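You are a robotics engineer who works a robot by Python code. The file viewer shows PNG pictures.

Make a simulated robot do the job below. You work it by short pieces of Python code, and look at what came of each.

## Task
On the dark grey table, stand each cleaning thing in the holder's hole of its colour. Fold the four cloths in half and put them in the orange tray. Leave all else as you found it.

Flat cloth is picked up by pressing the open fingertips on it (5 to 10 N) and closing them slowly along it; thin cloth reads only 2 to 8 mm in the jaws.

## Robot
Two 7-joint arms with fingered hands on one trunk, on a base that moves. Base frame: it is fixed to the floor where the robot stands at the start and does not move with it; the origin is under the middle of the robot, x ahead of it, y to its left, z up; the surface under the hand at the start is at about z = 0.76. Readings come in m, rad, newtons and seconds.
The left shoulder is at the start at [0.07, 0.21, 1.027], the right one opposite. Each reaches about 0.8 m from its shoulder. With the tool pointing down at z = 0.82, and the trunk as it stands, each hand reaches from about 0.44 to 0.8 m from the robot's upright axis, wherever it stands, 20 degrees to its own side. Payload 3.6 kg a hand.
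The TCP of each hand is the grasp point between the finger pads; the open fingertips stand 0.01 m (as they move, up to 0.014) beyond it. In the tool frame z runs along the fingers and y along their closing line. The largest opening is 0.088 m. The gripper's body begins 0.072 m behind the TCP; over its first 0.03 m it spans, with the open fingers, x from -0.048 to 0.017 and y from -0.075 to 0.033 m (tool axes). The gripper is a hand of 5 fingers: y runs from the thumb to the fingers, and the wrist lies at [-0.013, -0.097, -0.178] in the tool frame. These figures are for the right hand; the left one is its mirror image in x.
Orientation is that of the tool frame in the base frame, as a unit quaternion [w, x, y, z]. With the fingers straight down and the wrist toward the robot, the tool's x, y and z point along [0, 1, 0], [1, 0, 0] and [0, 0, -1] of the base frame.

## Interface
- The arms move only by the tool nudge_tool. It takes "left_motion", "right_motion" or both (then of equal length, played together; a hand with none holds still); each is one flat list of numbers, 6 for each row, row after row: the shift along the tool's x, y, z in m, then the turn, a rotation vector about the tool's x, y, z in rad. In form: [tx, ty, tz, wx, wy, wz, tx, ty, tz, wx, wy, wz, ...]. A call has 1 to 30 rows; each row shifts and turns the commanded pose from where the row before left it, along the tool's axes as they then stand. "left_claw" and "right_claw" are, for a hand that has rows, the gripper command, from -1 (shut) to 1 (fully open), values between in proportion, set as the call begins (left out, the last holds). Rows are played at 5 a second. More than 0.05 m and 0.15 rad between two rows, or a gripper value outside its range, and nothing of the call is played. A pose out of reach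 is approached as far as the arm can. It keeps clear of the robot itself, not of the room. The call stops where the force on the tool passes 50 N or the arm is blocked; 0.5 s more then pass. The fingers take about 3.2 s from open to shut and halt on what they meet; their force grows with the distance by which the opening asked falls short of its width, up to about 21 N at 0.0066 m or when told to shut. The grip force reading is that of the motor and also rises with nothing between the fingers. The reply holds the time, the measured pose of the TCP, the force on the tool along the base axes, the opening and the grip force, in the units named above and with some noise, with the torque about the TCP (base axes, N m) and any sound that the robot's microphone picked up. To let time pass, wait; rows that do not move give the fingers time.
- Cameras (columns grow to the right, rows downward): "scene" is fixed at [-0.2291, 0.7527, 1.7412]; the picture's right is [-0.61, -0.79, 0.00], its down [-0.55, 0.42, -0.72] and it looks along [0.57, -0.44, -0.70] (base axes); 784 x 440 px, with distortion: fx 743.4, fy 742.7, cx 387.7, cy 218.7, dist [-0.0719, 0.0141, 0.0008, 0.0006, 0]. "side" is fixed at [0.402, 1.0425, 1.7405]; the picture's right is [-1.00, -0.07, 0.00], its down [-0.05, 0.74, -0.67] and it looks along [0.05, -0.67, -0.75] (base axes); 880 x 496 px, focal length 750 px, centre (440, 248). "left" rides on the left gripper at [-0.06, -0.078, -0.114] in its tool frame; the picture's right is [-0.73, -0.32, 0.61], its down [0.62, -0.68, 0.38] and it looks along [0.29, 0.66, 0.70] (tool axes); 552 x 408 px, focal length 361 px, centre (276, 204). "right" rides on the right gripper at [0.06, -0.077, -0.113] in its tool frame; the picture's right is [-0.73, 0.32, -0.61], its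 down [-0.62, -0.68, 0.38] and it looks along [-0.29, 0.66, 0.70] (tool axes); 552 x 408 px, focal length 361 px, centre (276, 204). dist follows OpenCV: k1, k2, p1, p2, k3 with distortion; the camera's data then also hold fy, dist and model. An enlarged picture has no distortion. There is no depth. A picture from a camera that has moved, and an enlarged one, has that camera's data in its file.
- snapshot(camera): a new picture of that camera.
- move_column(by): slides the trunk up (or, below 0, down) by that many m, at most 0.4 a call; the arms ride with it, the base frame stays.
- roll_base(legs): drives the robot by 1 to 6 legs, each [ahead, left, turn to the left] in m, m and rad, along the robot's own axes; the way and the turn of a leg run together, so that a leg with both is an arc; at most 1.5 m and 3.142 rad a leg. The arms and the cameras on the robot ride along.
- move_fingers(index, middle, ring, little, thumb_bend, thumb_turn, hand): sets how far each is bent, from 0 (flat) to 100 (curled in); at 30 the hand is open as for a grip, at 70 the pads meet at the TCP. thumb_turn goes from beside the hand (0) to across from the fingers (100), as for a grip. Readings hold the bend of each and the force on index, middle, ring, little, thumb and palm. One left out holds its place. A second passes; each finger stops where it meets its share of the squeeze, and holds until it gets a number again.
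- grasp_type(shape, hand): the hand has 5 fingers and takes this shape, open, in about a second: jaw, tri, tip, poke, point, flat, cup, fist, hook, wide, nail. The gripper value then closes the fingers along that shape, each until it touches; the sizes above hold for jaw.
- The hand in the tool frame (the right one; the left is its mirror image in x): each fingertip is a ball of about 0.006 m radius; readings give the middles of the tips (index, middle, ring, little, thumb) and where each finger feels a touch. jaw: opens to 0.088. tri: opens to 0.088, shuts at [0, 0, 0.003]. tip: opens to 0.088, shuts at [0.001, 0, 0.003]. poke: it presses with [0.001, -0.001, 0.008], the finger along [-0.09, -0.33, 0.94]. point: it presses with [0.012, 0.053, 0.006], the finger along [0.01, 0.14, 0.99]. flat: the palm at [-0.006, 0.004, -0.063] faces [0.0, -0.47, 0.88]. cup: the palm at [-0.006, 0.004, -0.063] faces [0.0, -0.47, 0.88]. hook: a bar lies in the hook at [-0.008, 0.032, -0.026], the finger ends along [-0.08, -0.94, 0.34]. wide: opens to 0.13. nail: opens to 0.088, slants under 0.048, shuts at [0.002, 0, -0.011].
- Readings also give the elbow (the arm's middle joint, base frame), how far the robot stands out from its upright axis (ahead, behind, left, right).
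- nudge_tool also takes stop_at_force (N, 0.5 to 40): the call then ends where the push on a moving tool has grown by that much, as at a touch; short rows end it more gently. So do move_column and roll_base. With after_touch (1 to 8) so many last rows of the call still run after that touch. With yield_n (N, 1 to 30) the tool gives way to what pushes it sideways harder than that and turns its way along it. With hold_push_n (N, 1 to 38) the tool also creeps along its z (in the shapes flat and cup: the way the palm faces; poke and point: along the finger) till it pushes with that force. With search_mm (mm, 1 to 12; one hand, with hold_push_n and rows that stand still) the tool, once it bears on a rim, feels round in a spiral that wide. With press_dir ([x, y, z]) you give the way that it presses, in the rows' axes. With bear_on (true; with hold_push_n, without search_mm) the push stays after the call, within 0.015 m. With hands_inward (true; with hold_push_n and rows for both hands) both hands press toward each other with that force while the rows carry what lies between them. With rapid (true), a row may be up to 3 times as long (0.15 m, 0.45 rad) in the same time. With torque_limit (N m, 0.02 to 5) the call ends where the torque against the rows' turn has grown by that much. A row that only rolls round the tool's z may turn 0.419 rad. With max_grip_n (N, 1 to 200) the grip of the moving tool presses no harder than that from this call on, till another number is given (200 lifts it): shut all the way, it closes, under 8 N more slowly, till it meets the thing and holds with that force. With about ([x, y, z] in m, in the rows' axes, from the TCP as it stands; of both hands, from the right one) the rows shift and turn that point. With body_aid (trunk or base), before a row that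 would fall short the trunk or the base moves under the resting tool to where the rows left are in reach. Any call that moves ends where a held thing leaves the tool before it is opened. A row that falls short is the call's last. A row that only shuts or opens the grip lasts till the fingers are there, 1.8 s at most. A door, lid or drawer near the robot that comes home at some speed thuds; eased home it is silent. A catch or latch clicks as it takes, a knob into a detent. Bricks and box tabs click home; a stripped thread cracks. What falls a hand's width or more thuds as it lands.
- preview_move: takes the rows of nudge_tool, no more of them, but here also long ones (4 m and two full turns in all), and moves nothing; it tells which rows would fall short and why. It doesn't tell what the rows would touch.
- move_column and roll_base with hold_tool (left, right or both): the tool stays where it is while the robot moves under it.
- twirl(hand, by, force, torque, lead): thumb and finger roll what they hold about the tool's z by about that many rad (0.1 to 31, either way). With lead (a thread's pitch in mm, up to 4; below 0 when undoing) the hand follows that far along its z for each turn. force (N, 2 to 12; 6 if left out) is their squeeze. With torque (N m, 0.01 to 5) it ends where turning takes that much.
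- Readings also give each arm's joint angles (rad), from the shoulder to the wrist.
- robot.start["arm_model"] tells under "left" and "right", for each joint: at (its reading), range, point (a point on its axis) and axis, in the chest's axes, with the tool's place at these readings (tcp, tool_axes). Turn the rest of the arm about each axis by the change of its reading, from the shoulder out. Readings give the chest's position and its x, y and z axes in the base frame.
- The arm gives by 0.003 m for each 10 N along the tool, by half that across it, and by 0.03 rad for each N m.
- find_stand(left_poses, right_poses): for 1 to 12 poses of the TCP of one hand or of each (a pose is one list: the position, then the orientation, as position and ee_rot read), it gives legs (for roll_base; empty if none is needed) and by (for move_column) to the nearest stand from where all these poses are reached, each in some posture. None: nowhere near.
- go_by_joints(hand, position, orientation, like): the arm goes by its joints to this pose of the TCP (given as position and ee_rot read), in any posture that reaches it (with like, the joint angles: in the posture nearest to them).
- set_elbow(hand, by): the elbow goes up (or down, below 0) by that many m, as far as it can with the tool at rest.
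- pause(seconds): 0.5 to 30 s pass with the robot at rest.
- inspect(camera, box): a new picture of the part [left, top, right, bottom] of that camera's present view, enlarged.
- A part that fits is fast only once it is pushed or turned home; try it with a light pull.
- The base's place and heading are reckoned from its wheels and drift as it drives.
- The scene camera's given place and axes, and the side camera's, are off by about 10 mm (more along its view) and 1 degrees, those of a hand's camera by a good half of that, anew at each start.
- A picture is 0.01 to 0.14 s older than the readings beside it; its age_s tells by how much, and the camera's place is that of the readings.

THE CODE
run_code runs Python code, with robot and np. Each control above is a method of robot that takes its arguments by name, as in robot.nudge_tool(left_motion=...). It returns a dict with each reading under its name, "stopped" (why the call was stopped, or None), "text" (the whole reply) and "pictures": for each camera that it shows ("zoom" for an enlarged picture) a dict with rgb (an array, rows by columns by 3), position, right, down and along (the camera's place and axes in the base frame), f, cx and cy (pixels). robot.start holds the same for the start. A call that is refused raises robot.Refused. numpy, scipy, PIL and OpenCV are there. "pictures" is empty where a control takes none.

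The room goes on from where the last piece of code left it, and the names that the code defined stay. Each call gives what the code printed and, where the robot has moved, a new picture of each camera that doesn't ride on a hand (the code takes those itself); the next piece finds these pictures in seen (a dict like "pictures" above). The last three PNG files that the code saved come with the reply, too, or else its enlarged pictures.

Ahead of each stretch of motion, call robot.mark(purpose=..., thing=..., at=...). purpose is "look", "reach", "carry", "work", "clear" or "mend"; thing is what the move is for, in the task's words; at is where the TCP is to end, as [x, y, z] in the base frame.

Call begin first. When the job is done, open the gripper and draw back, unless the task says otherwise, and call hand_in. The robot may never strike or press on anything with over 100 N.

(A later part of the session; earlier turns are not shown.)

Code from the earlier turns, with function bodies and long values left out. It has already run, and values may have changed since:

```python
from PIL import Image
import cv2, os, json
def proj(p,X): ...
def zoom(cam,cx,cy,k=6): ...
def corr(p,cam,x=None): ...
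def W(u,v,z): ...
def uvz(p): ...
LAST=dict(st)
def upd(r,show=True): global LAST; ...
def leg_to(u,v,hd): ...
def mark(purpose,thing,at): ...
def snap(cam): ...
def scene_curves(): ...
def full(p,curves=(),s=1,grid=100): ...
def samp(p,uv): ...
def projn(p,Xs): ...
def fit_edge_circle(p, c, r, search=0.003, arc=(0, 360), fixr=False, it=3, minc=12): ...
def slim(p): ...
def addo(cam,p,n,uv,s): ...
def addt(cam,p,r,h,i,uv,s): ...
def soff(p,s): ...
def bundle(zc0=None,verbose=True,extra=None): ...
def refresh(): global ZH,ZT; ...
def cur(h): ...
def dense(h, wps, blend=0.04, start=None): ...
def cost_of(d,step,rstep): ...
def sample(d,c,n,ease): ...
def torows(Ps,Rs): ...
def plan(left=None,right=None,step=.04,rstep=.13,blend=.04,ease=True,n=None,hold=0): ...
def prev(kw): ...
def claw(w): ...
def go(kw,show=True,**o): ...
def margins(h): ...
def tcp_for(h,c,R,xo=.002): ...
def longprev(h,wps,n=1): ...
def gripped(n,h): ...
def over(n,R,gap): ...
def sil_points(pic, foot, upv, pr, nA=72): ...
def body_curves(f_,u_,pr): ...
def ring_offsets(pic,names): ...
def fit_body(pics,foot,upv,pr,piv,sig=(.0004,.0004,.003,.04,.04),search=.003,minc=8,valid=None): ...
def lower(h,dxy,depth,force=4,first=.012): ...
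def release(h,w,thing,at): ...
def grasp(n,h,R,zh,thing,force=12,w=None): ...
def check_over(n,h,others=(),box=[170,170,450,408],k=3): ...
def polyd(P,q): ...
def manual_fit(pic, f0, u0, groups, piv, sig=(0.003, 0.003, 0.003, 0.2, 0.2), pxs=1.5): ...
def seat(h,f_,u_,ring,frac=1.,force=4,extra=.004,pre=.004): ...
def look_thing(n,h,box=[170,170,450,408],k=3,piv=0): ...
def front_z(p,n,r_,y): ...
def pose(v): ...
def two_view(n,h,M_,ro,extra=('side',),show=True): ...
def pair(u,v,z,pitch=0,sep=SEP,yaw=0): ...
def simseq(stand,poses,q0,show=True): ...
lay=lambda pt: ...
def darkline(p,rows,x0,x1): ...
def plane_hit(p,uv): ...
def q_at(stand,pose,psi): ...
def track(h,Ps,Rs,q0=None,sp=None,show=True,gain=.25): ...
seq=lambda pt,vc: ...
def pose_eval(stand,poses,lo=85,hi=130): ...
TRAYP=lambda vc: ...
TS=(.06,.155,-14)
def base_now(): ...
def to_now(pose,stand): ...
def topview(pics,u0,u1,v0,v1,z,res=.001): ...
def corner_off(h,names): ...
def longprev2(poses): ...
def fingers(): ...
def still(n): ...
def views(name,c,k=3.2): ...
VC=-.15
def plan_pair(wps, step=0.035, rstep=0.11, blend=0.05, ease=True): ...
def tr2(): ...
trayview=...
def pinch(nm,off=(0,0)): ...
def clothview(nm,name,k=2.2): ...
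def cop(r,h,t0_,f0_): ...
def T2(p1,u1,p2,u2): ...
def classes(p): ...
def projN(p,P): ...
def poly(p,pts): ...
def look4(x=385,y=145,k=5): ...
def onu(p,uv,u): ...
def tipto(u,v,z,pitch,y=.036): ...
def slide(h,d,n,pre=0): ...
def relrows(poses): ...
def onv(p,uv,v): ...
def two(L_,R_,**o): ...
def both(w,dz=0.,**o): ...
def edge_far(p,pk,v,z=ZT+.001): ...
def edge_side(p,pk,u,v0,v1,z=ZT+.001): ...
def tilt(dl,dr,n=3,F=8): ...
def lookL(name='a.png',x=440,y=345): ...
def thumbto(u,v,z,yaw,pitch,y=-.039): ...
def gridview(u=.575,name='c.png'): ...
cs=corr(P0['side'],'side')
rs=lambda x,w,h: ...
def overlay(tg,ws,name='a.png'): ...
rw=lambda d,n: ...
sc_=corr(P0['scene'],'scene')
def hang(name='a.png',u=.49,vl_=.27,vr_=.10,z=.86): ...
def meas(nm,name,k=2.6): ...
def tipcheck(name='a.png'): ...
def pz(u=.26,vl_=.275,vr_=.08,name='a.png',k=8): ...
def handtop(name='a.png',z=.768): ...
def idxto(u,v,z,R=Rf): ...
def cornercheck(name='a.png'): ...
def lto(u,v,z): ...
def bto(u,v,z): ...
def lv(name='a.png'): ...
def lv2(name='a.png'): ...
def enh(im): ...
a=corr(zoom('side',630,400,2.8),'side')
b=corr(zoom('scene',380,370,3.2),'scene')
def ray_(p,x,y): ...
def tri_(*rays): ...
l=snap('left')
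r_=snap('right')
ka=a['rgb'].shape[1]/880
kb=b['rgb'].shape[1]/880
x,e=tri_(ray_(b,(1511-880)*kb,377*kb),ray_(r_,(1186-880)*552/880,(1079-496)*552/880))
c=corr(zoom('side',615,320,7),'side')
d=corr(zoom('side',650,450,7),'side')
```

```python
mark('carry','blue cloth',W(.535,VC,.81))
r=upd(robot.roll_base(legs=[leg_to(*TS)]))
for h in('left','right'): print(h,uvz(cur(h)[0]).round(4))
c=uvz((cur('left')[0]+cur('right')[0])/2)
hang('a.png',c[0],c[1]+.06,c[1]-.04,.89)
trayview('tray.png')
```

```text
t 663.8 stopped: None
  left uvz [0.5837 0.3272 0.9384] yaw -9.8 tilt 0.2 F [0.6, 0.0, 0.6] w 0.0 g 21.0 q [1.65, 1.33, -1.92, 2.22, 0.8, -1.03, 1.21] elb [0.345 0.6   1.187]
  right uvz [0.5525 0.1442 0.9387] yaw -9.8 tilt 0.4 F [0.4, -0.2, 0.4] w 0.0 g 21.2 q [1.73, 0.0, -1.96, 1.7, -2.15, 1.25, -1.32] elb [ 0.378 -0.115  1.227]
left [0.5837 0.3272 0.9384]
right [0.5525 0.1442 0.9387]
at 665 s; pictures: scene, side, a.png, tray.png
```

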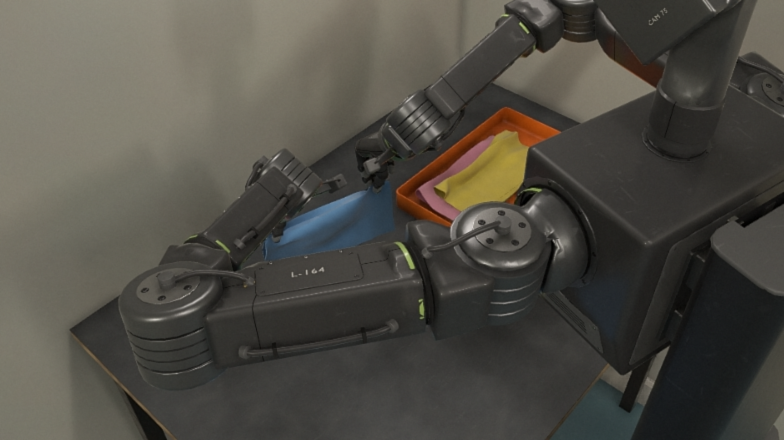

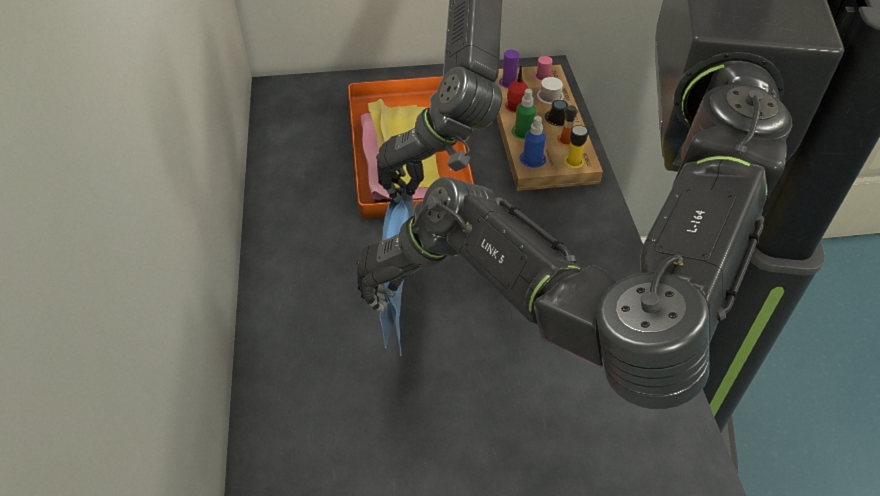

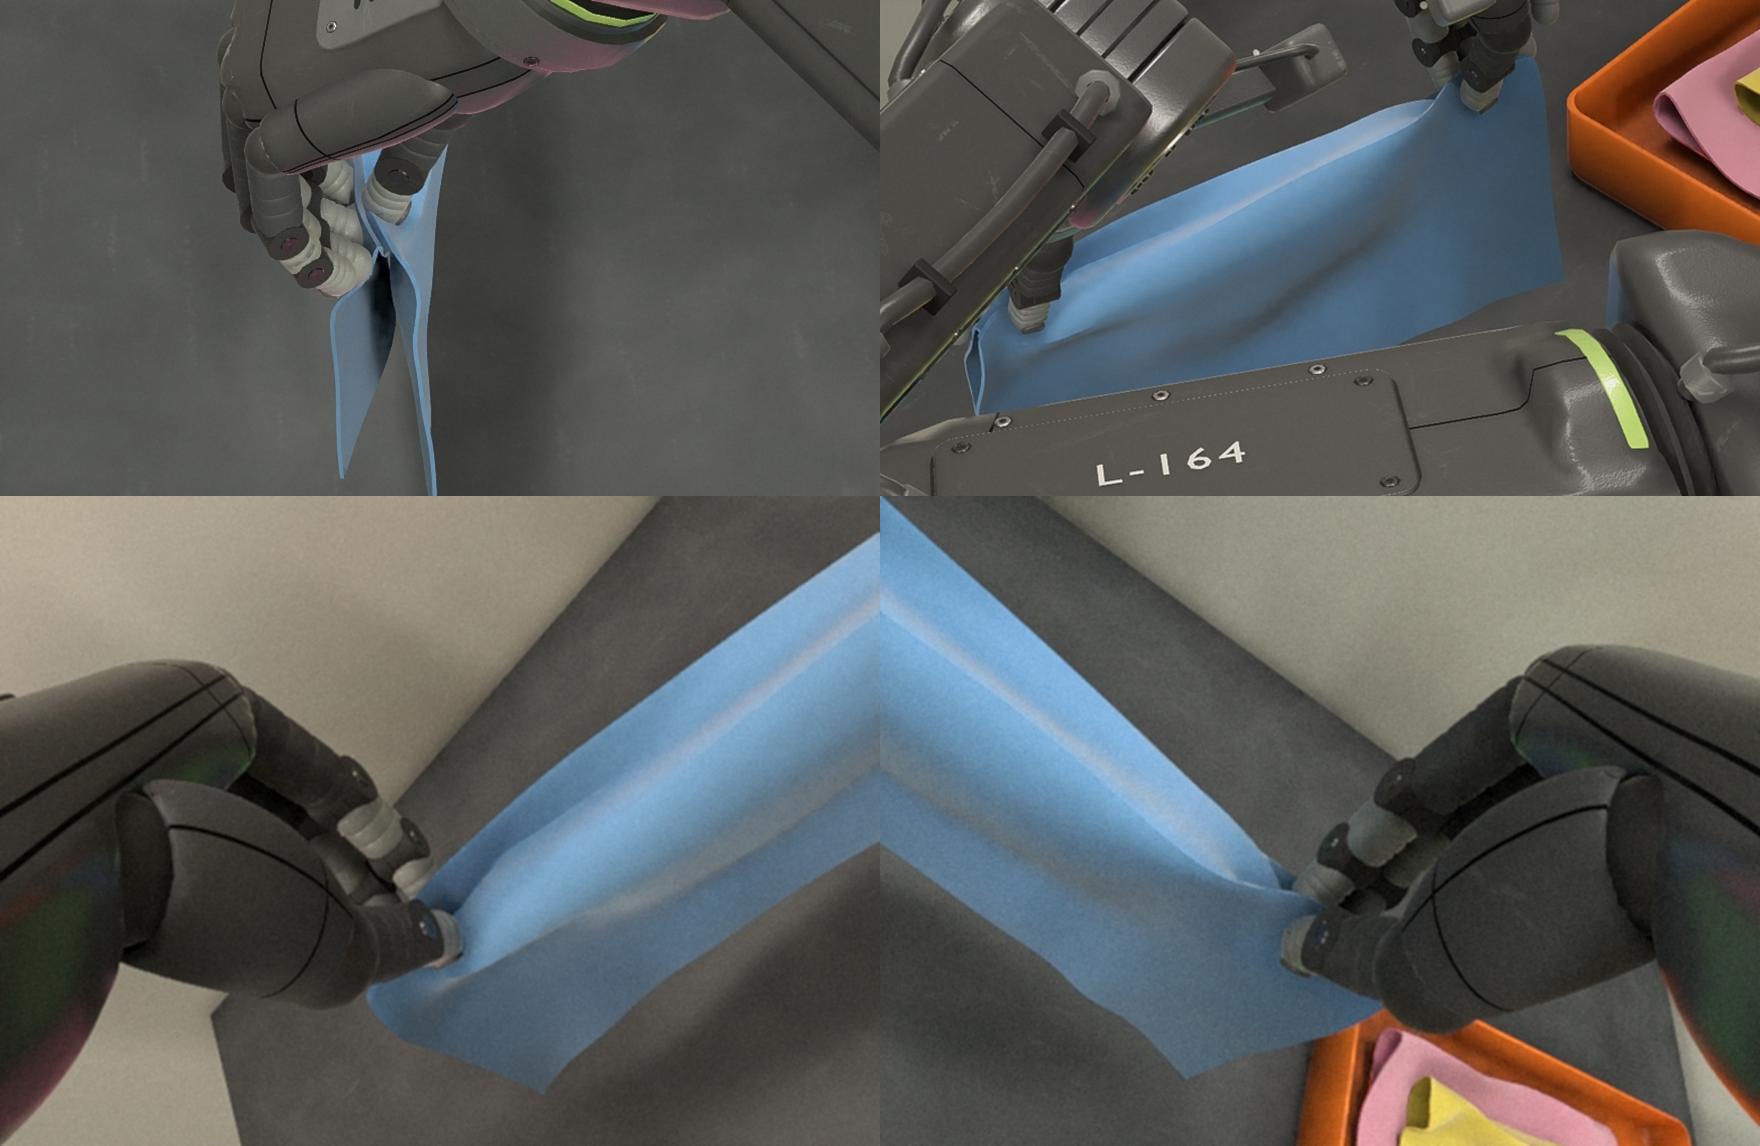

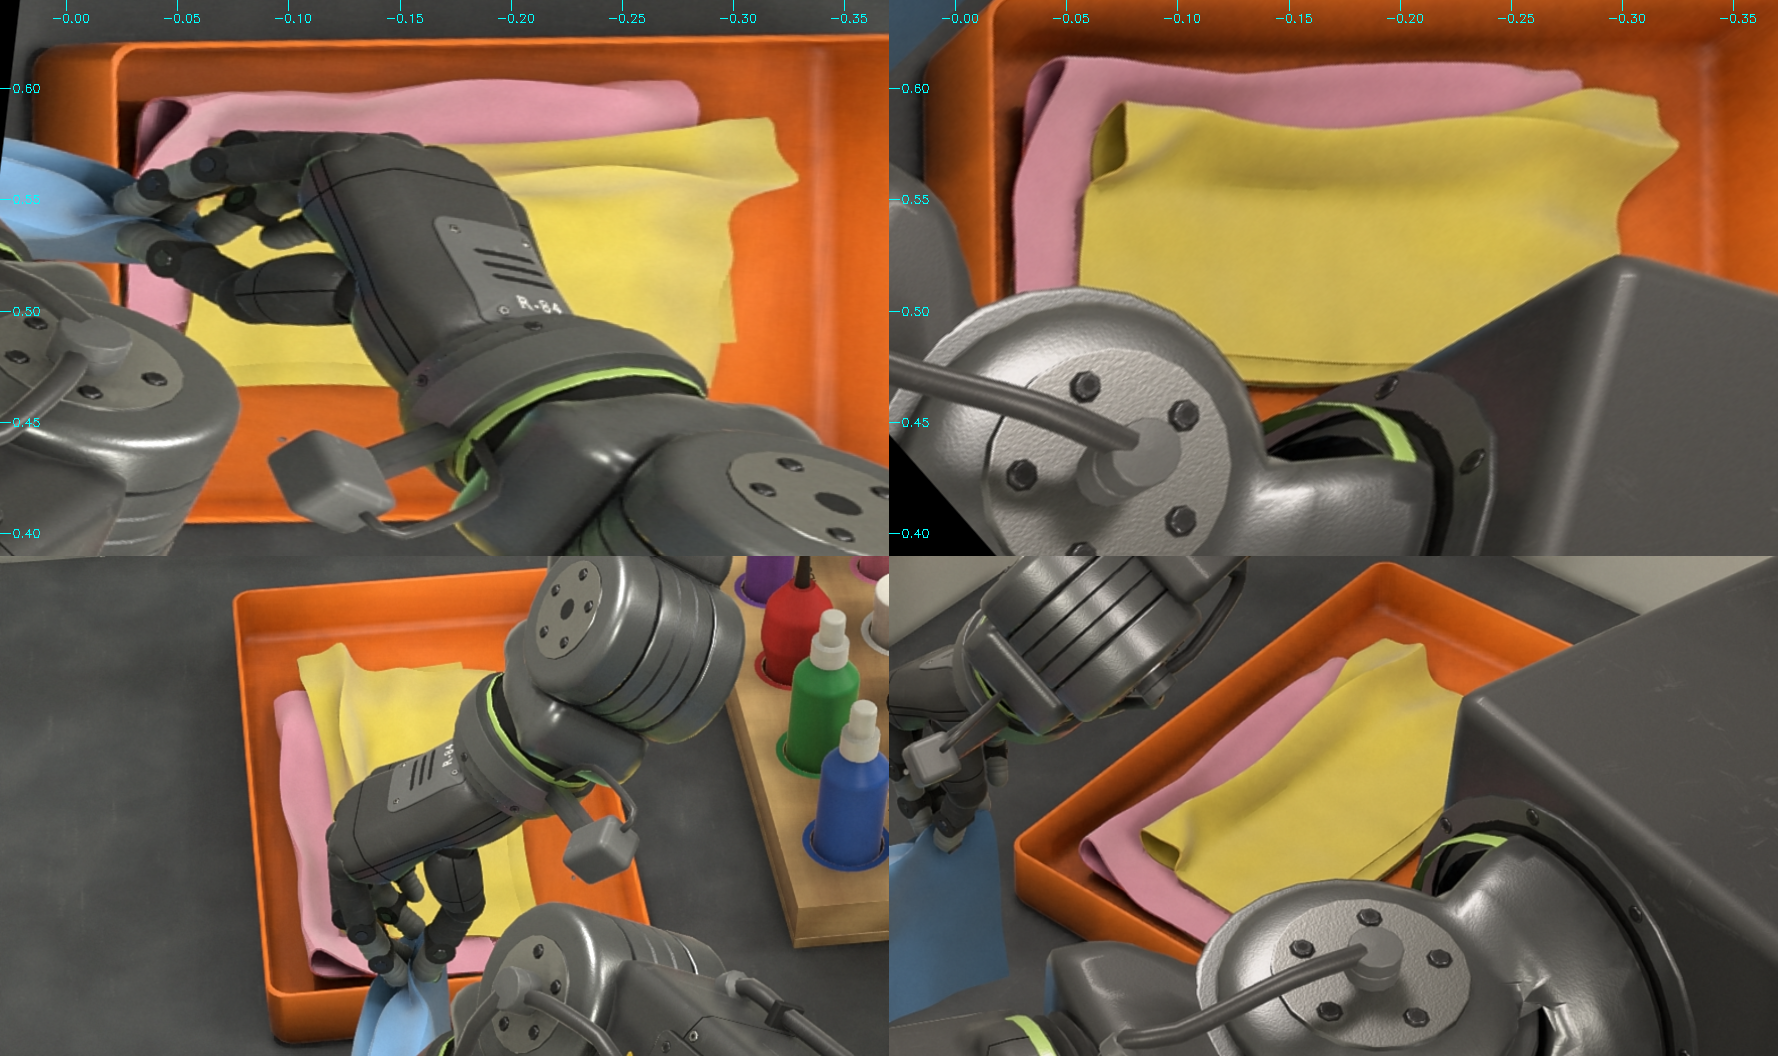

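```python
out=[];Z={}
for h in('left','right'):
    p,R=cur(h); th=p+R@np.array(LAST[h+'_fingertips'][4]); print(h,'thumb odom',uvz(th).round(4))
    row=[]
    for cam,c_ in(('side',cs),('scene',sc_)):
        uv=proj(c_,th); z=corr(zoom(cam,uv[0],uv[1],12),cam); Z[h,cam]=z; im=z['rgb'].copy(); q=projn(z,th[None,None])[0,0]
        cv2.drawMarker(im,(int(q[0]),int(q[1])),(255,0,0),0,20,1); print(cam,q.round(1),im.shape); row.append(rs(im,880,496))
    out.append(np.hstack(row))
Image.fromarray(np.vstack(out)).save('a.png')
d=corr(zoom('side',390,320,5),'side'); Image.fromarray(d['rgb']).save('b.png')
```

```text
left thumb odom [0.5788 0.3273 0.9361]
side [439.7 248.1] (496, 880, 3)
scene [392.8 220.8] (443, 784, 3)
right thumb odom [0.5425 0.1468 0.9367]
side [440.  247.9] (496, 880, 3)
scene [392.1 222.2] (443, 784, 3)
at 665 s; pictures: a.png, b.png
```

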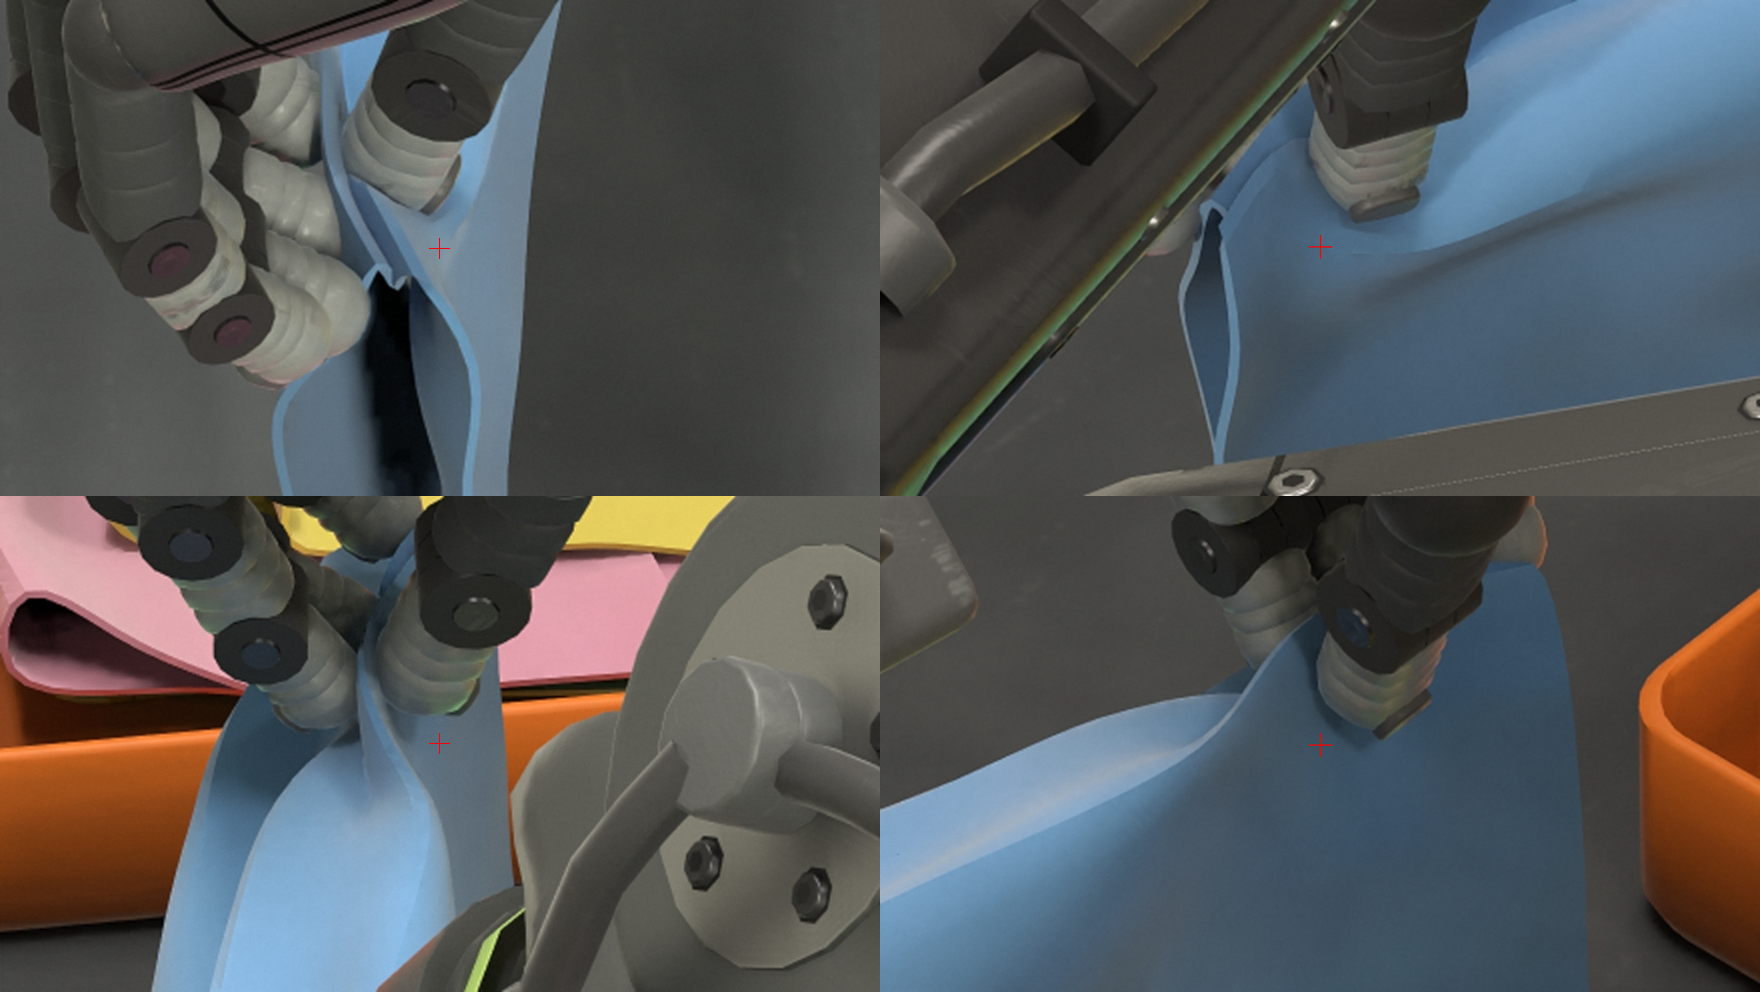

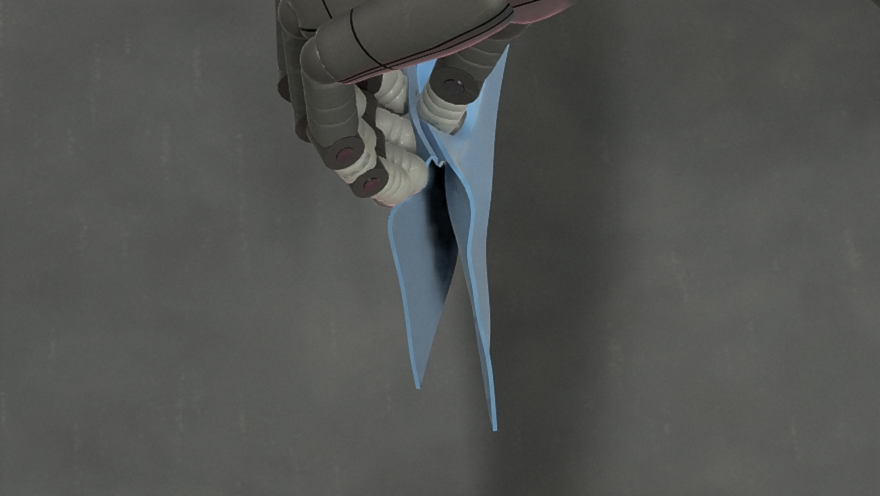

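```python
k=784/880
offs=[]
for h,s,c_ in(('left',(402,162),(1372-880,172)),('right',(428,665-496),(1374-880,686-496))):
    x,e=tri_(ray_(Z[h,'side'],*s),ray_(Z[h,'scene'],c_[0]*k,c_[1]*k)); p,R=cur(h); th=p+R@np.array(LAST[h+'_fingertips'][4])
    print(h,uvz(x).round(4),np.round(e,4),'true-odom',uvz(x-th).round(4)); offs.append(uvz(x-th))
off=np.mean(offs,0)
l=snap('left'); l2=dict(l); l2['position']=np.array(l['position'])+W(*off)
x,e=tri_(ray_(d,495,430),ray_(l2,545*552/880,(1092-496)*552/880)); print('left near corner',uvz(x).round(3),e)
for z in(.82,.83,.84,.85,.86):
    o,dd=ray_(d,418,388); print('left far if z',z,uvz(o+dd*(z-o[2])/dd[2]).round(3))
uv=proj(sc_,W(.54,.11,.85)); zz=corr(zoom('scene',uv[0],uv[1],4),'scene'); Image.fromarray(zz['rgb']).save('a.png')
```

```text
left [0.582  0.3164 0.938 ] [0.0003 0.0003] true-odom [ 0.0032 -0.0109  0.0019]
right [0.5428 0.1367 0.9399] [0.0006 0.0006] true-odom [ 0.0003 -0.0101  0.0032]
left near corner [0.575 0.356 0.842] [0.0006917288203190109, 0.000691728820319125]
left far if z 0.82 [0.595 0.325 0.82 ]
left far if z 0.83 [0.595 0.331 0.83 ]
left far if z 0.84 [0.595 0.338 0.84 ]
left far if z 0.85 [0.595 0.345 0.85 ]
left far if z 0.86 [0.595 0.352 0.86 ]
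at 665 s; pictures: a.png
```

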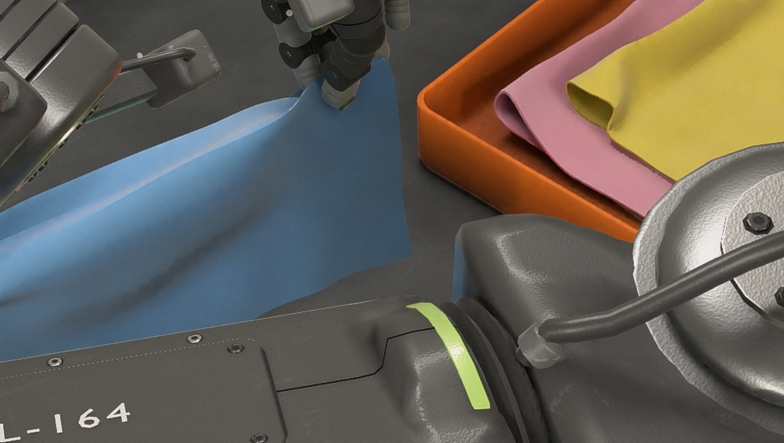

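```python
S=.188
carry=[pair(.535,.05,.946,-9,sep=S),pair(.495,-.05,.944,-12,sep=S),pair(.454,VC+.008,.928,-14,sep=S),pair(.447,VC,.895,-14,sep=S)]
kw=plan_pair(carry,step=.032); prev(kw); tr2()
lay=[pair(.449,VC,.870,-14,sep=S),pair(.478,VC,.852,-14,sep=S),pair(.507,VC,.832,-14,sep=S),pair(.525,VC,.812,-14,sep=S)]
k2=plan_pair(carry+lay,step=.032); prev(k2); tr2()
```

```text
preview 15 rows: ['every row is in reach']
left q [ 1.73 -0.12 -2.04  1.62  1.32 -1.24  2.07] err 0.0000 margin 0.01 elbow min [0.35 0.21 1.18] max [0.48 0.6  1.25]
right q [ 1.63  1.2  -1.97  1.94 -1.92  0.9  -2.51] err 0.0000 margin 0.23 elbow min [ 0.14 -0.37  1.19] max [ 0.38 -0.11  1.25]
preview 19 rows: ['every row is in reach']
left q [ 1.45 -0.1  -2.05  1.25  1.17 -1.15  1.8 ] err 0.0000 margin 0.01 elbow min [0.35 0.21 1.14] max [0.48 0.6  1.25]
right q [ 1.4   0.89 -1.91  1.5  -1.88  0.73 -2.6 ] err 0.0000 margin 0.23 elbow min [ 0.14 -0.37  1.14] max [ 0.38 -0.11  1.25]
at 665 s; pictures: scene, side
```

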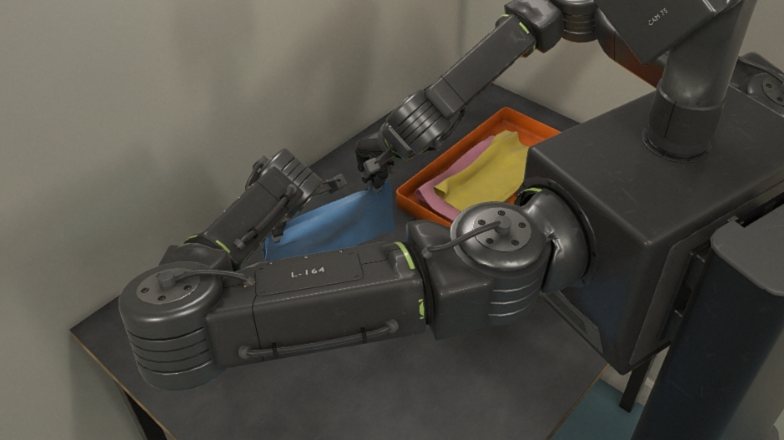

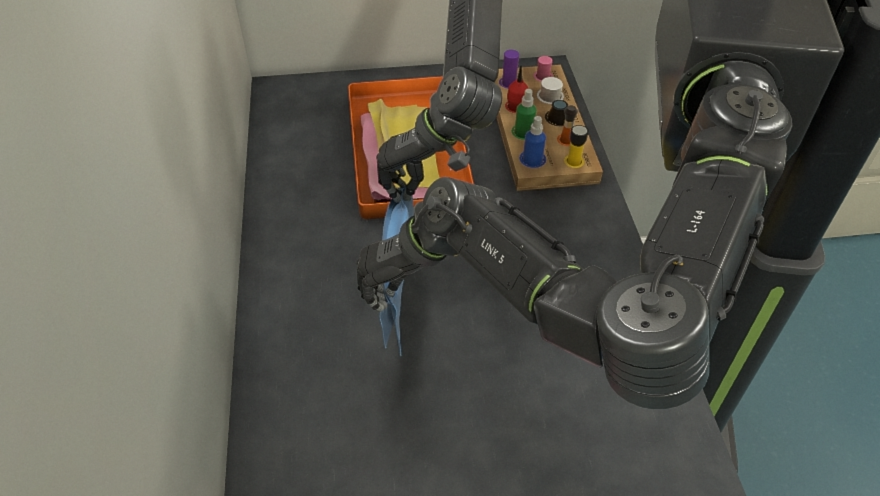

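```python
carry[-1]=pair(.449,VC,.908,-14,sep=S)
mark('carry','blue cloth',W(.525,VC,.812))
r=go(plan_pair(carry,step=.032))
look4(430,150,4); fingers()
```

```text
t 669.7 stopped: None
  > left joints allow a turn about the tool's z of: [2.618, -0.698]
  > right joints allow a turn about the tool's z of: [1.571, -0.175]
  left uvz [ 0.4505 -0.0568  0.9057] yaw -0.0 tilt 13.9 F [0.5, 0.0, -0.2] w 0.0 g 21.2 q [1.62, -0.04, -1.89, 1.64, 1.21, -1.41, 2.01] elb [0.464 0.227 1.195]
  right uvz [ 0.4518 -0.245   0.9058] yaw 0.2 tilt 14.0 F [0.5, -0.1, 1.1] w 0.0 g 20.8 q [1.84, 1.16, -2.18, 1.95, -1.87, 0.86, -2.49] elb [ 0.149 -0.365  1.211]
  left tips [[-0.0038, 0.0089, 0.0017], [0.0101, 0.0047, 0.0038], [0.0225, 0.0012, 0.0008], [-0.0017, -0.0044, 0.0019]] f [0.0, 0.0, 0.1, 0.0, 0.0, 0.0]
  right tips [[0.0048, 0.0032, 0.0027], [-0.0072, 0.002, 0.0038], [-0.0241, -0.0009, 0.0004], [0.0019, -0.008, 0.0025]] f [0.0, 0.0, 0.0, 0.0, 0.1, 0.1]
at 670 s; pictures: scene, side, a.png
```

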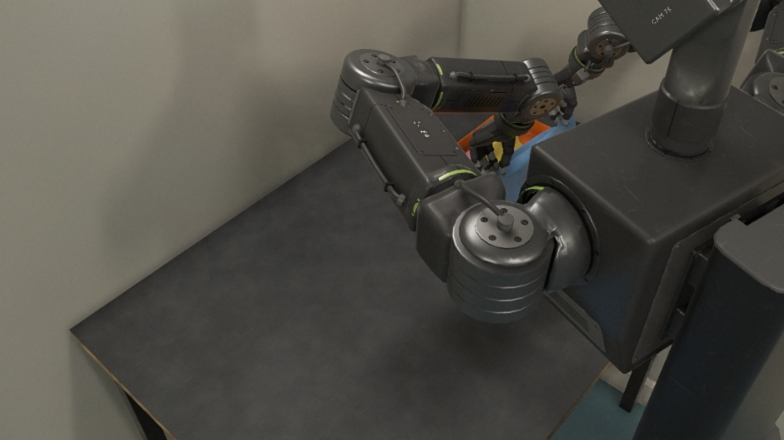

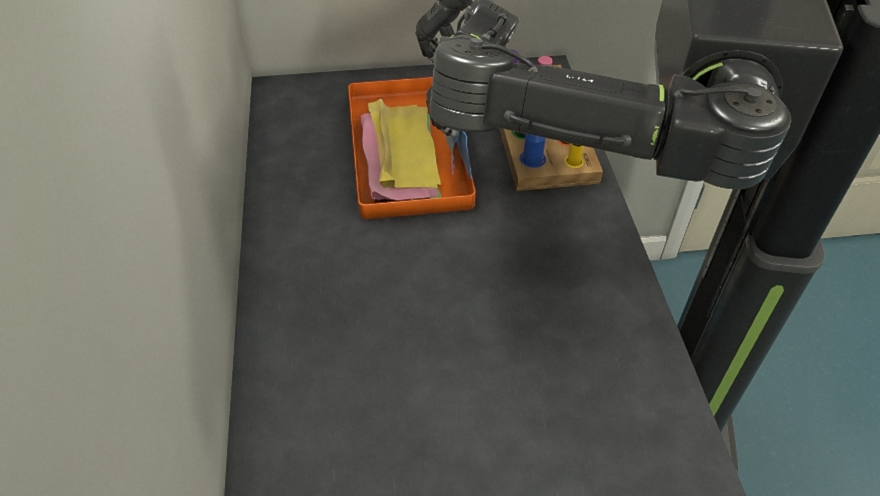

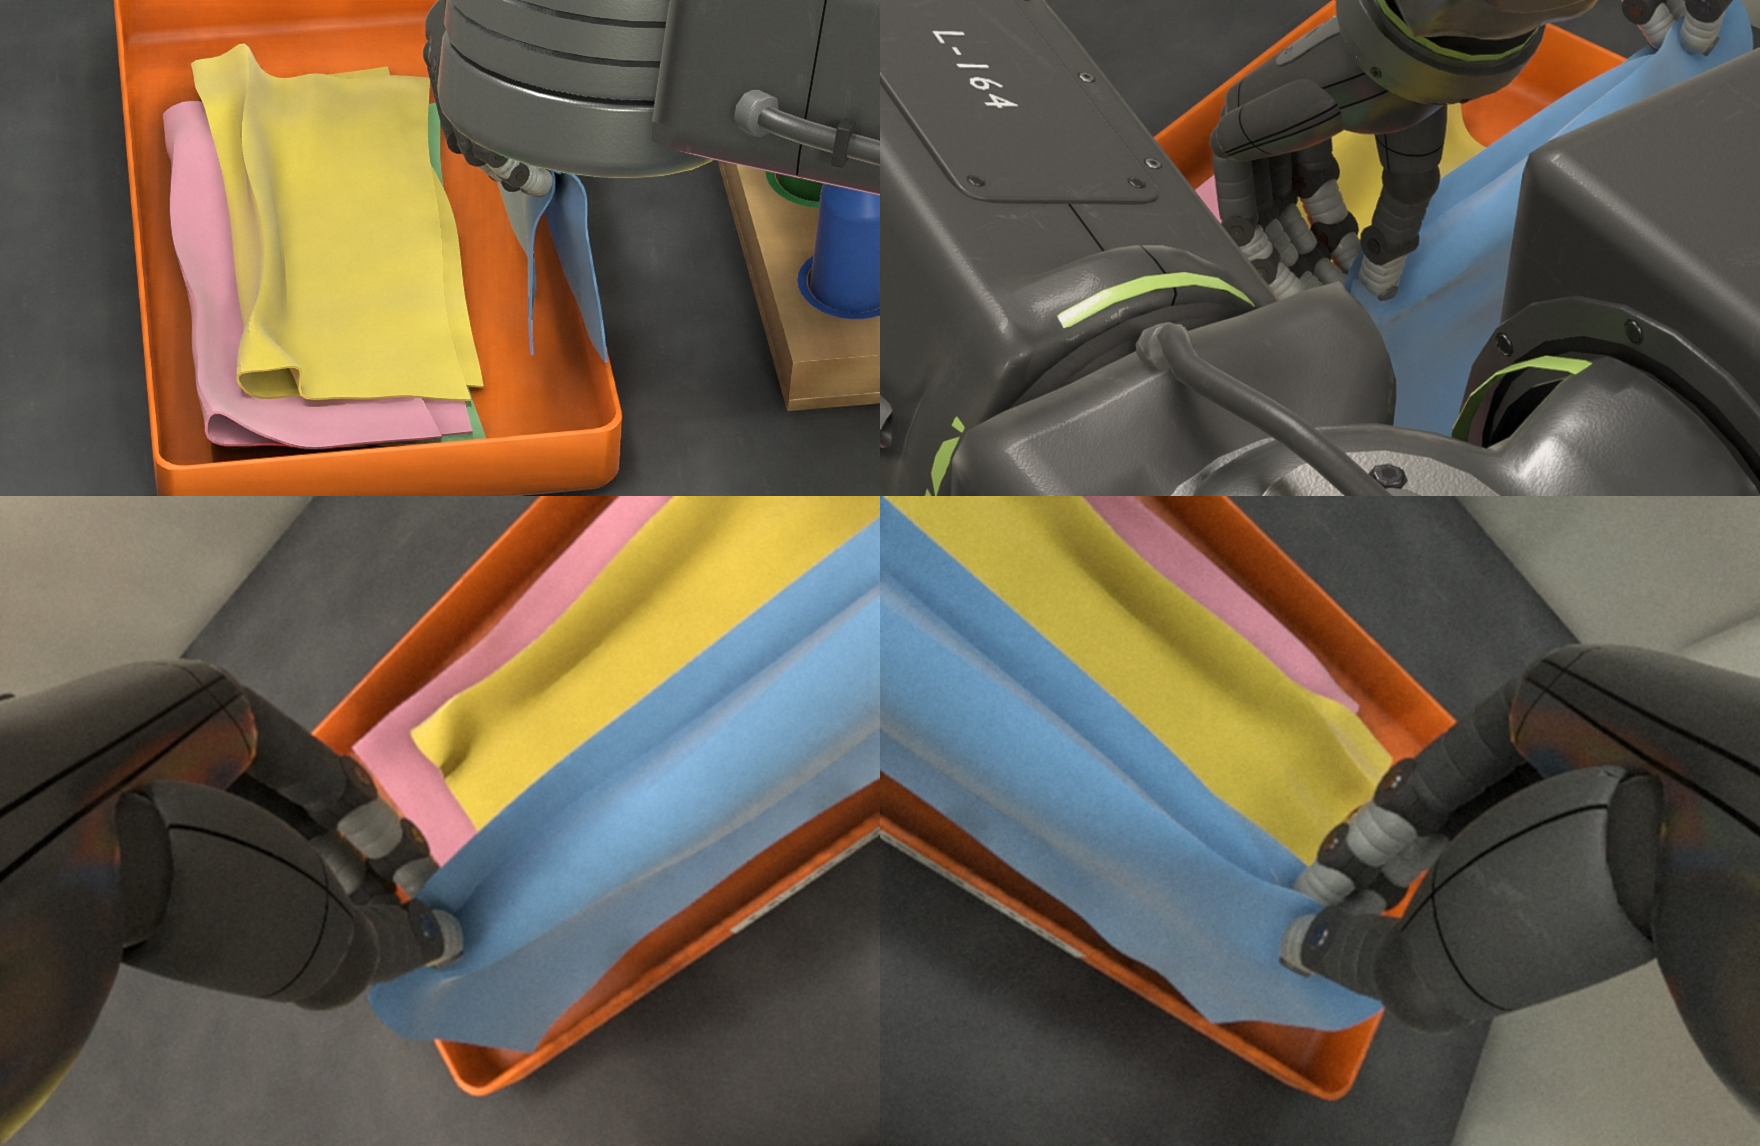

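```python
a=corr(zoom('side',430,150,4),'side'); l=snap('left'); r_=snap('right')
def sh(p): q=dict(p); q['position']=np.array(p['position'])+W(*off); return q
x,e=tri_(ray_(a,606,360),ray_(sh(l),531*552/880,(1052-496)*552/880)); print('left near corner',uvz(x).round(3),e)
for z in(.80,.81,.82):
    o,dd=ray_(a,532,354); print('left far if z',z,uvz(o+dd*(z-o[2])/dd[2]).round(3))
    o,dd=ray_(sh(r_),(1210-880)*552/880,(1022-496)*552/880); print('  right near if z',z,uvz(o+dd*(z-o[2])/dd[2]).round(3))
    o,dd=ray_(sh(l),879*552/880,(777-496)*552/880); print('  mid near if z',z,uvz(o+dd*(z-o[2])/dd[2]).round(3))
tv=topview([sh(l),sh(r_)],.38,.63,-.37,.03,.8035,.00045); Image.fromarray(np.hstack(tv)).save('a.png')
```

```text
left near corner [ 0.42  -0.029  0.813] [0.0060276997561264315, 0.006027699756126521]
left far if z 0.8 [ 0.445 -0.049  0.8  ]
  right near if z 0.8 [ 0.434 -0.283  0.8  ]
  mid near if z 0.8 [ 0.439 -0.186  0.8  ]
left far if z 0.81 [ 0.446 -0.038  0.81 ]
  right near if z 0.81 [ 0.433 -0.279  0.81 ]
  mid near if z 0.81 [ 0.438 -0.184  0.81 ]
left far if z 0.82 [ 0.448 -0.028  0.82 ]
  right near if z 0.82 [ 0.431 -0.276  0.82 ]
  mid near if z 0.82 [ 0.436 -0.181  0.82 ]
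at 670 s; pictures: a.png
```

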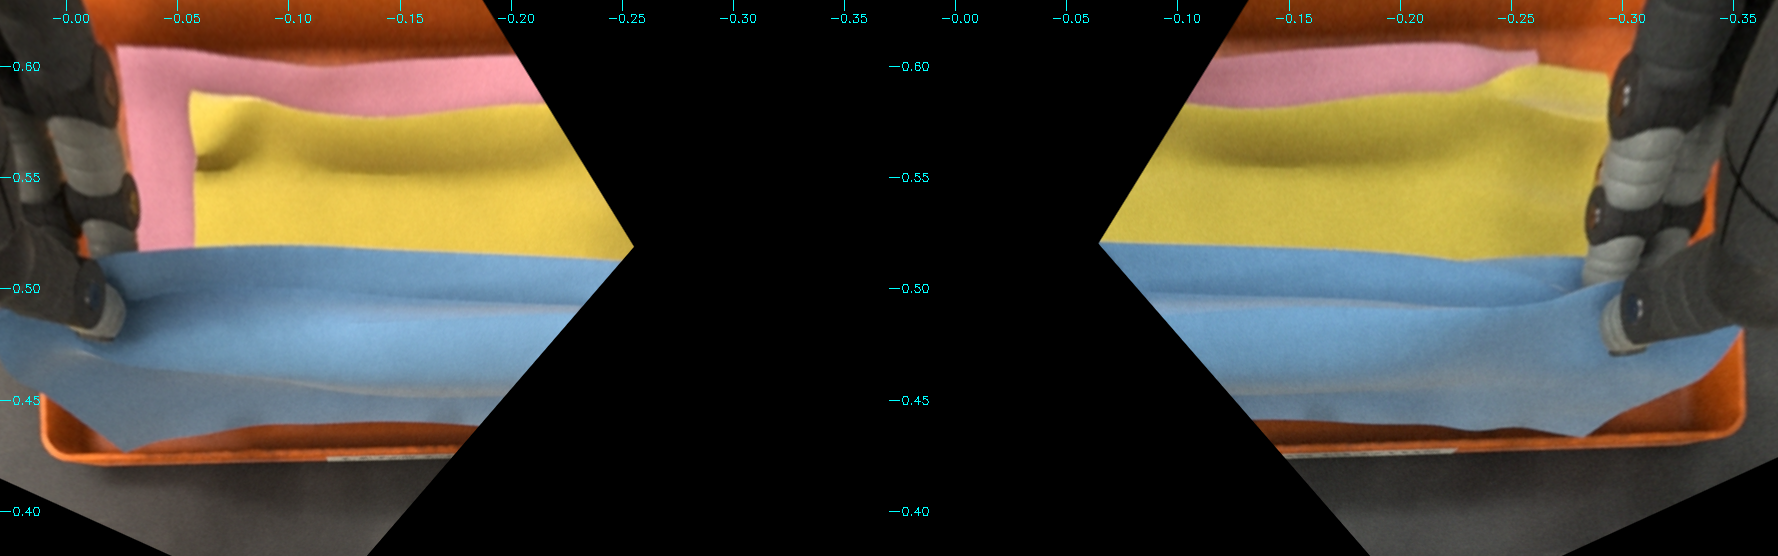

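```python
lay=[pair(.459,VC,.897,-14,sep=S),pair(.457,VC,.878,-14,sep=S),pair(.456,VC,.862,-14,sep=S),pair(.484,VC,.848,-14,sep=S),pair(.512,VC,.829,-14,sep=S),pair(.532,VC,.812,-14,sep=S)]
kw=plan_pair(lay,step=.012,blend=.012)
if prev(kw): r=go(kw)
look4(430,150,4)
```

```text
preview 13 rows: ['every row is in reach']
t 673.0 stopped: None
  > left joints allow a turn about the tool's z of: [2.094, -0.698]
  > right joints allow a turn about the tool's z of: [1.745, -0.175]
  left uvz [ 0.532  -0.0557  0.8123] yaw -0.0 tilt 14.3 F [0.0, 0.1, 0.3] w 0.0 g 21.2 q [1.3, -0.02, -1.81, 1.25, 0.96, -1.3, 1.7] elb [0.454 0.236 1.102]
  right uvz [ 0.5315 -0.2444  0.8123] yaw -0.4 tilt 13.9 F [0.0, 0.0, 1.2] w 0.0 g 21.3 q [1.57, 0.83, -2.16, 1.5, -1.8, 0.62, -2.53] elb [ 0.243 -0.325  1.172]
at 673 s; pictures: scene, side, a.png
```

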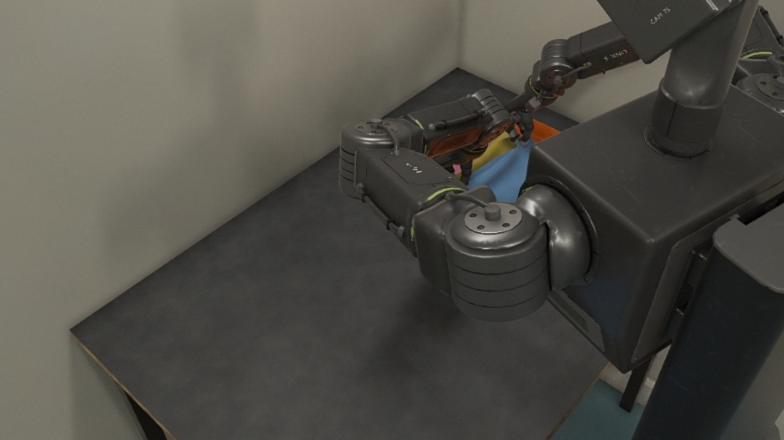

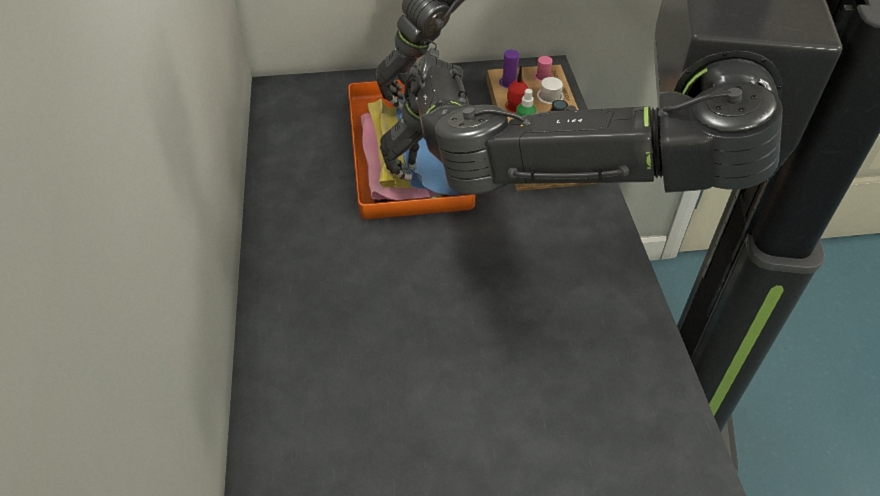

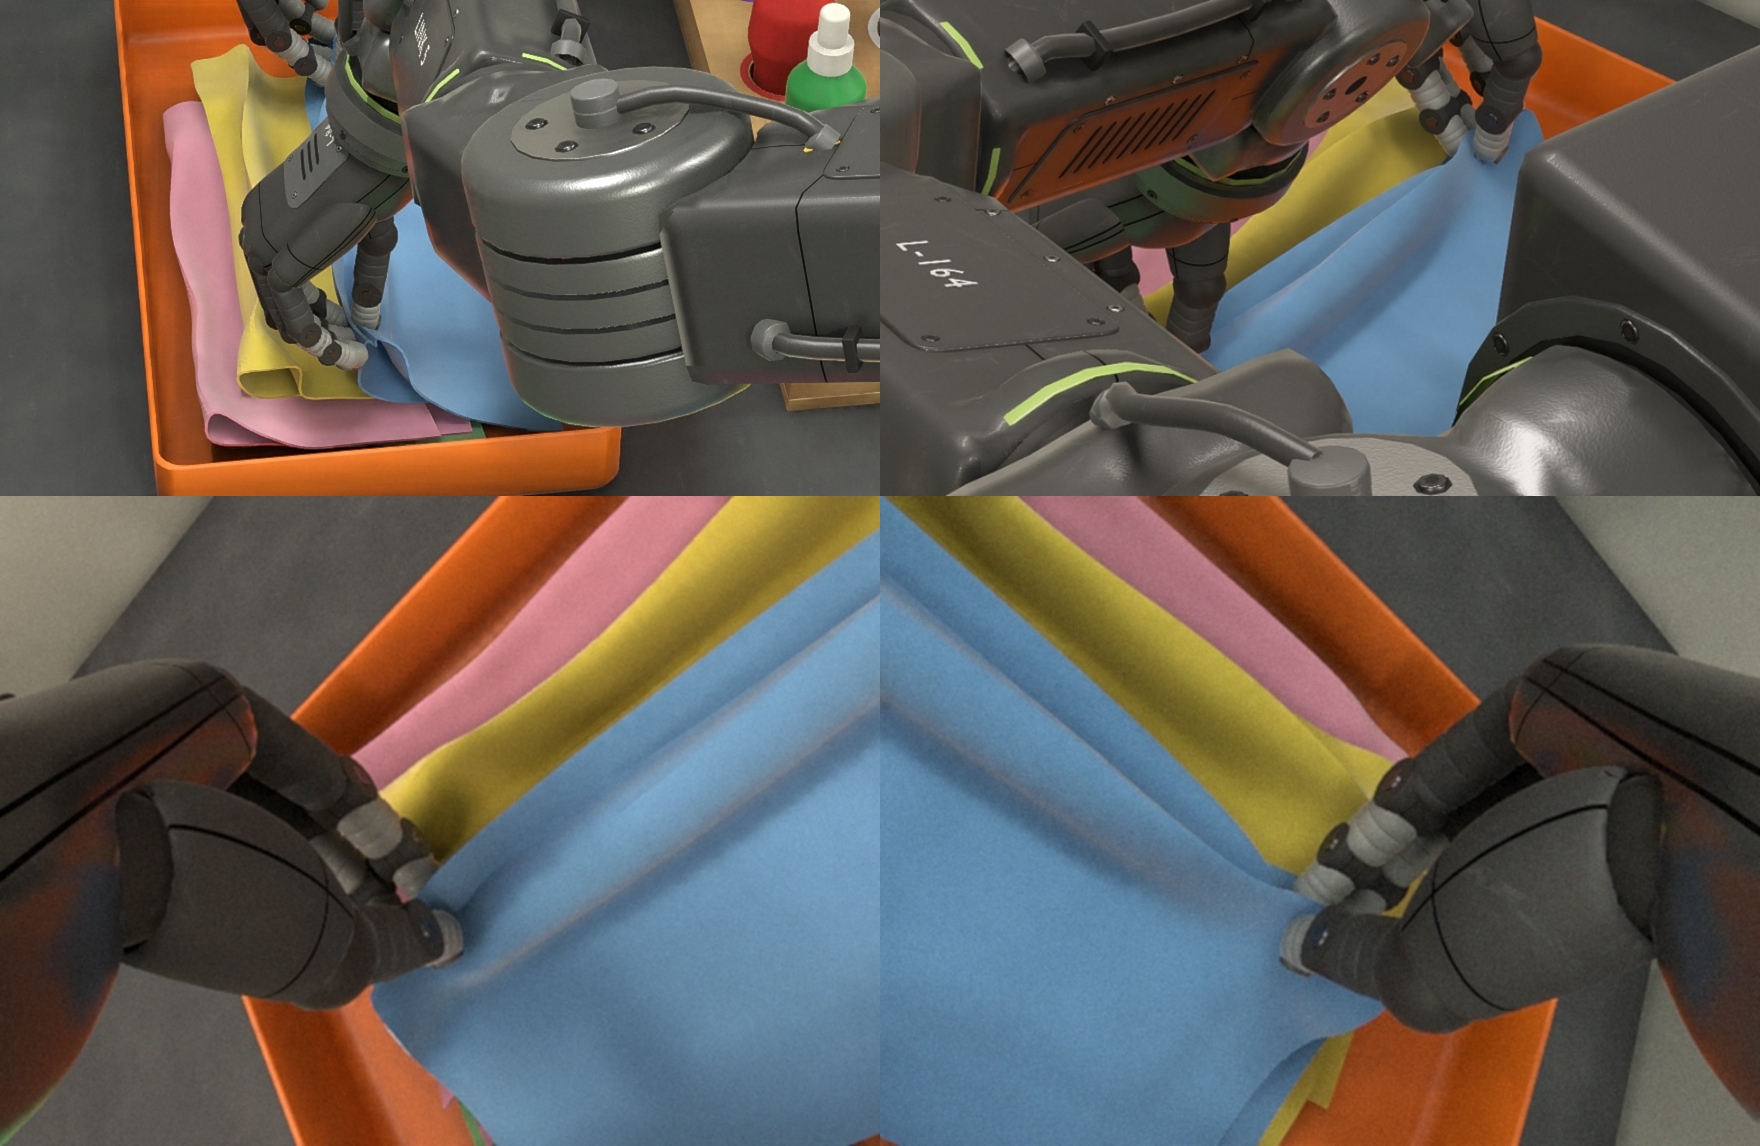

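```python
a=corr(zoom('side',432,185,10),'side'); l=snap('left'); r_=snap('right')
tv=topview([sh(l),sh(r_)],.40,.60,-.33,.01,.777,.00039)
Image.fromarray(np.vstack([np.hstack([rs(a['rgb'],tv[0].shape[1],490),rs(zoom('scene',520,160,7)['rgb'],tv[0].shape[1],490)]),np.hstack(tv)])).save('a.png')
```

```text
at 673 s; pictures: a.png
```

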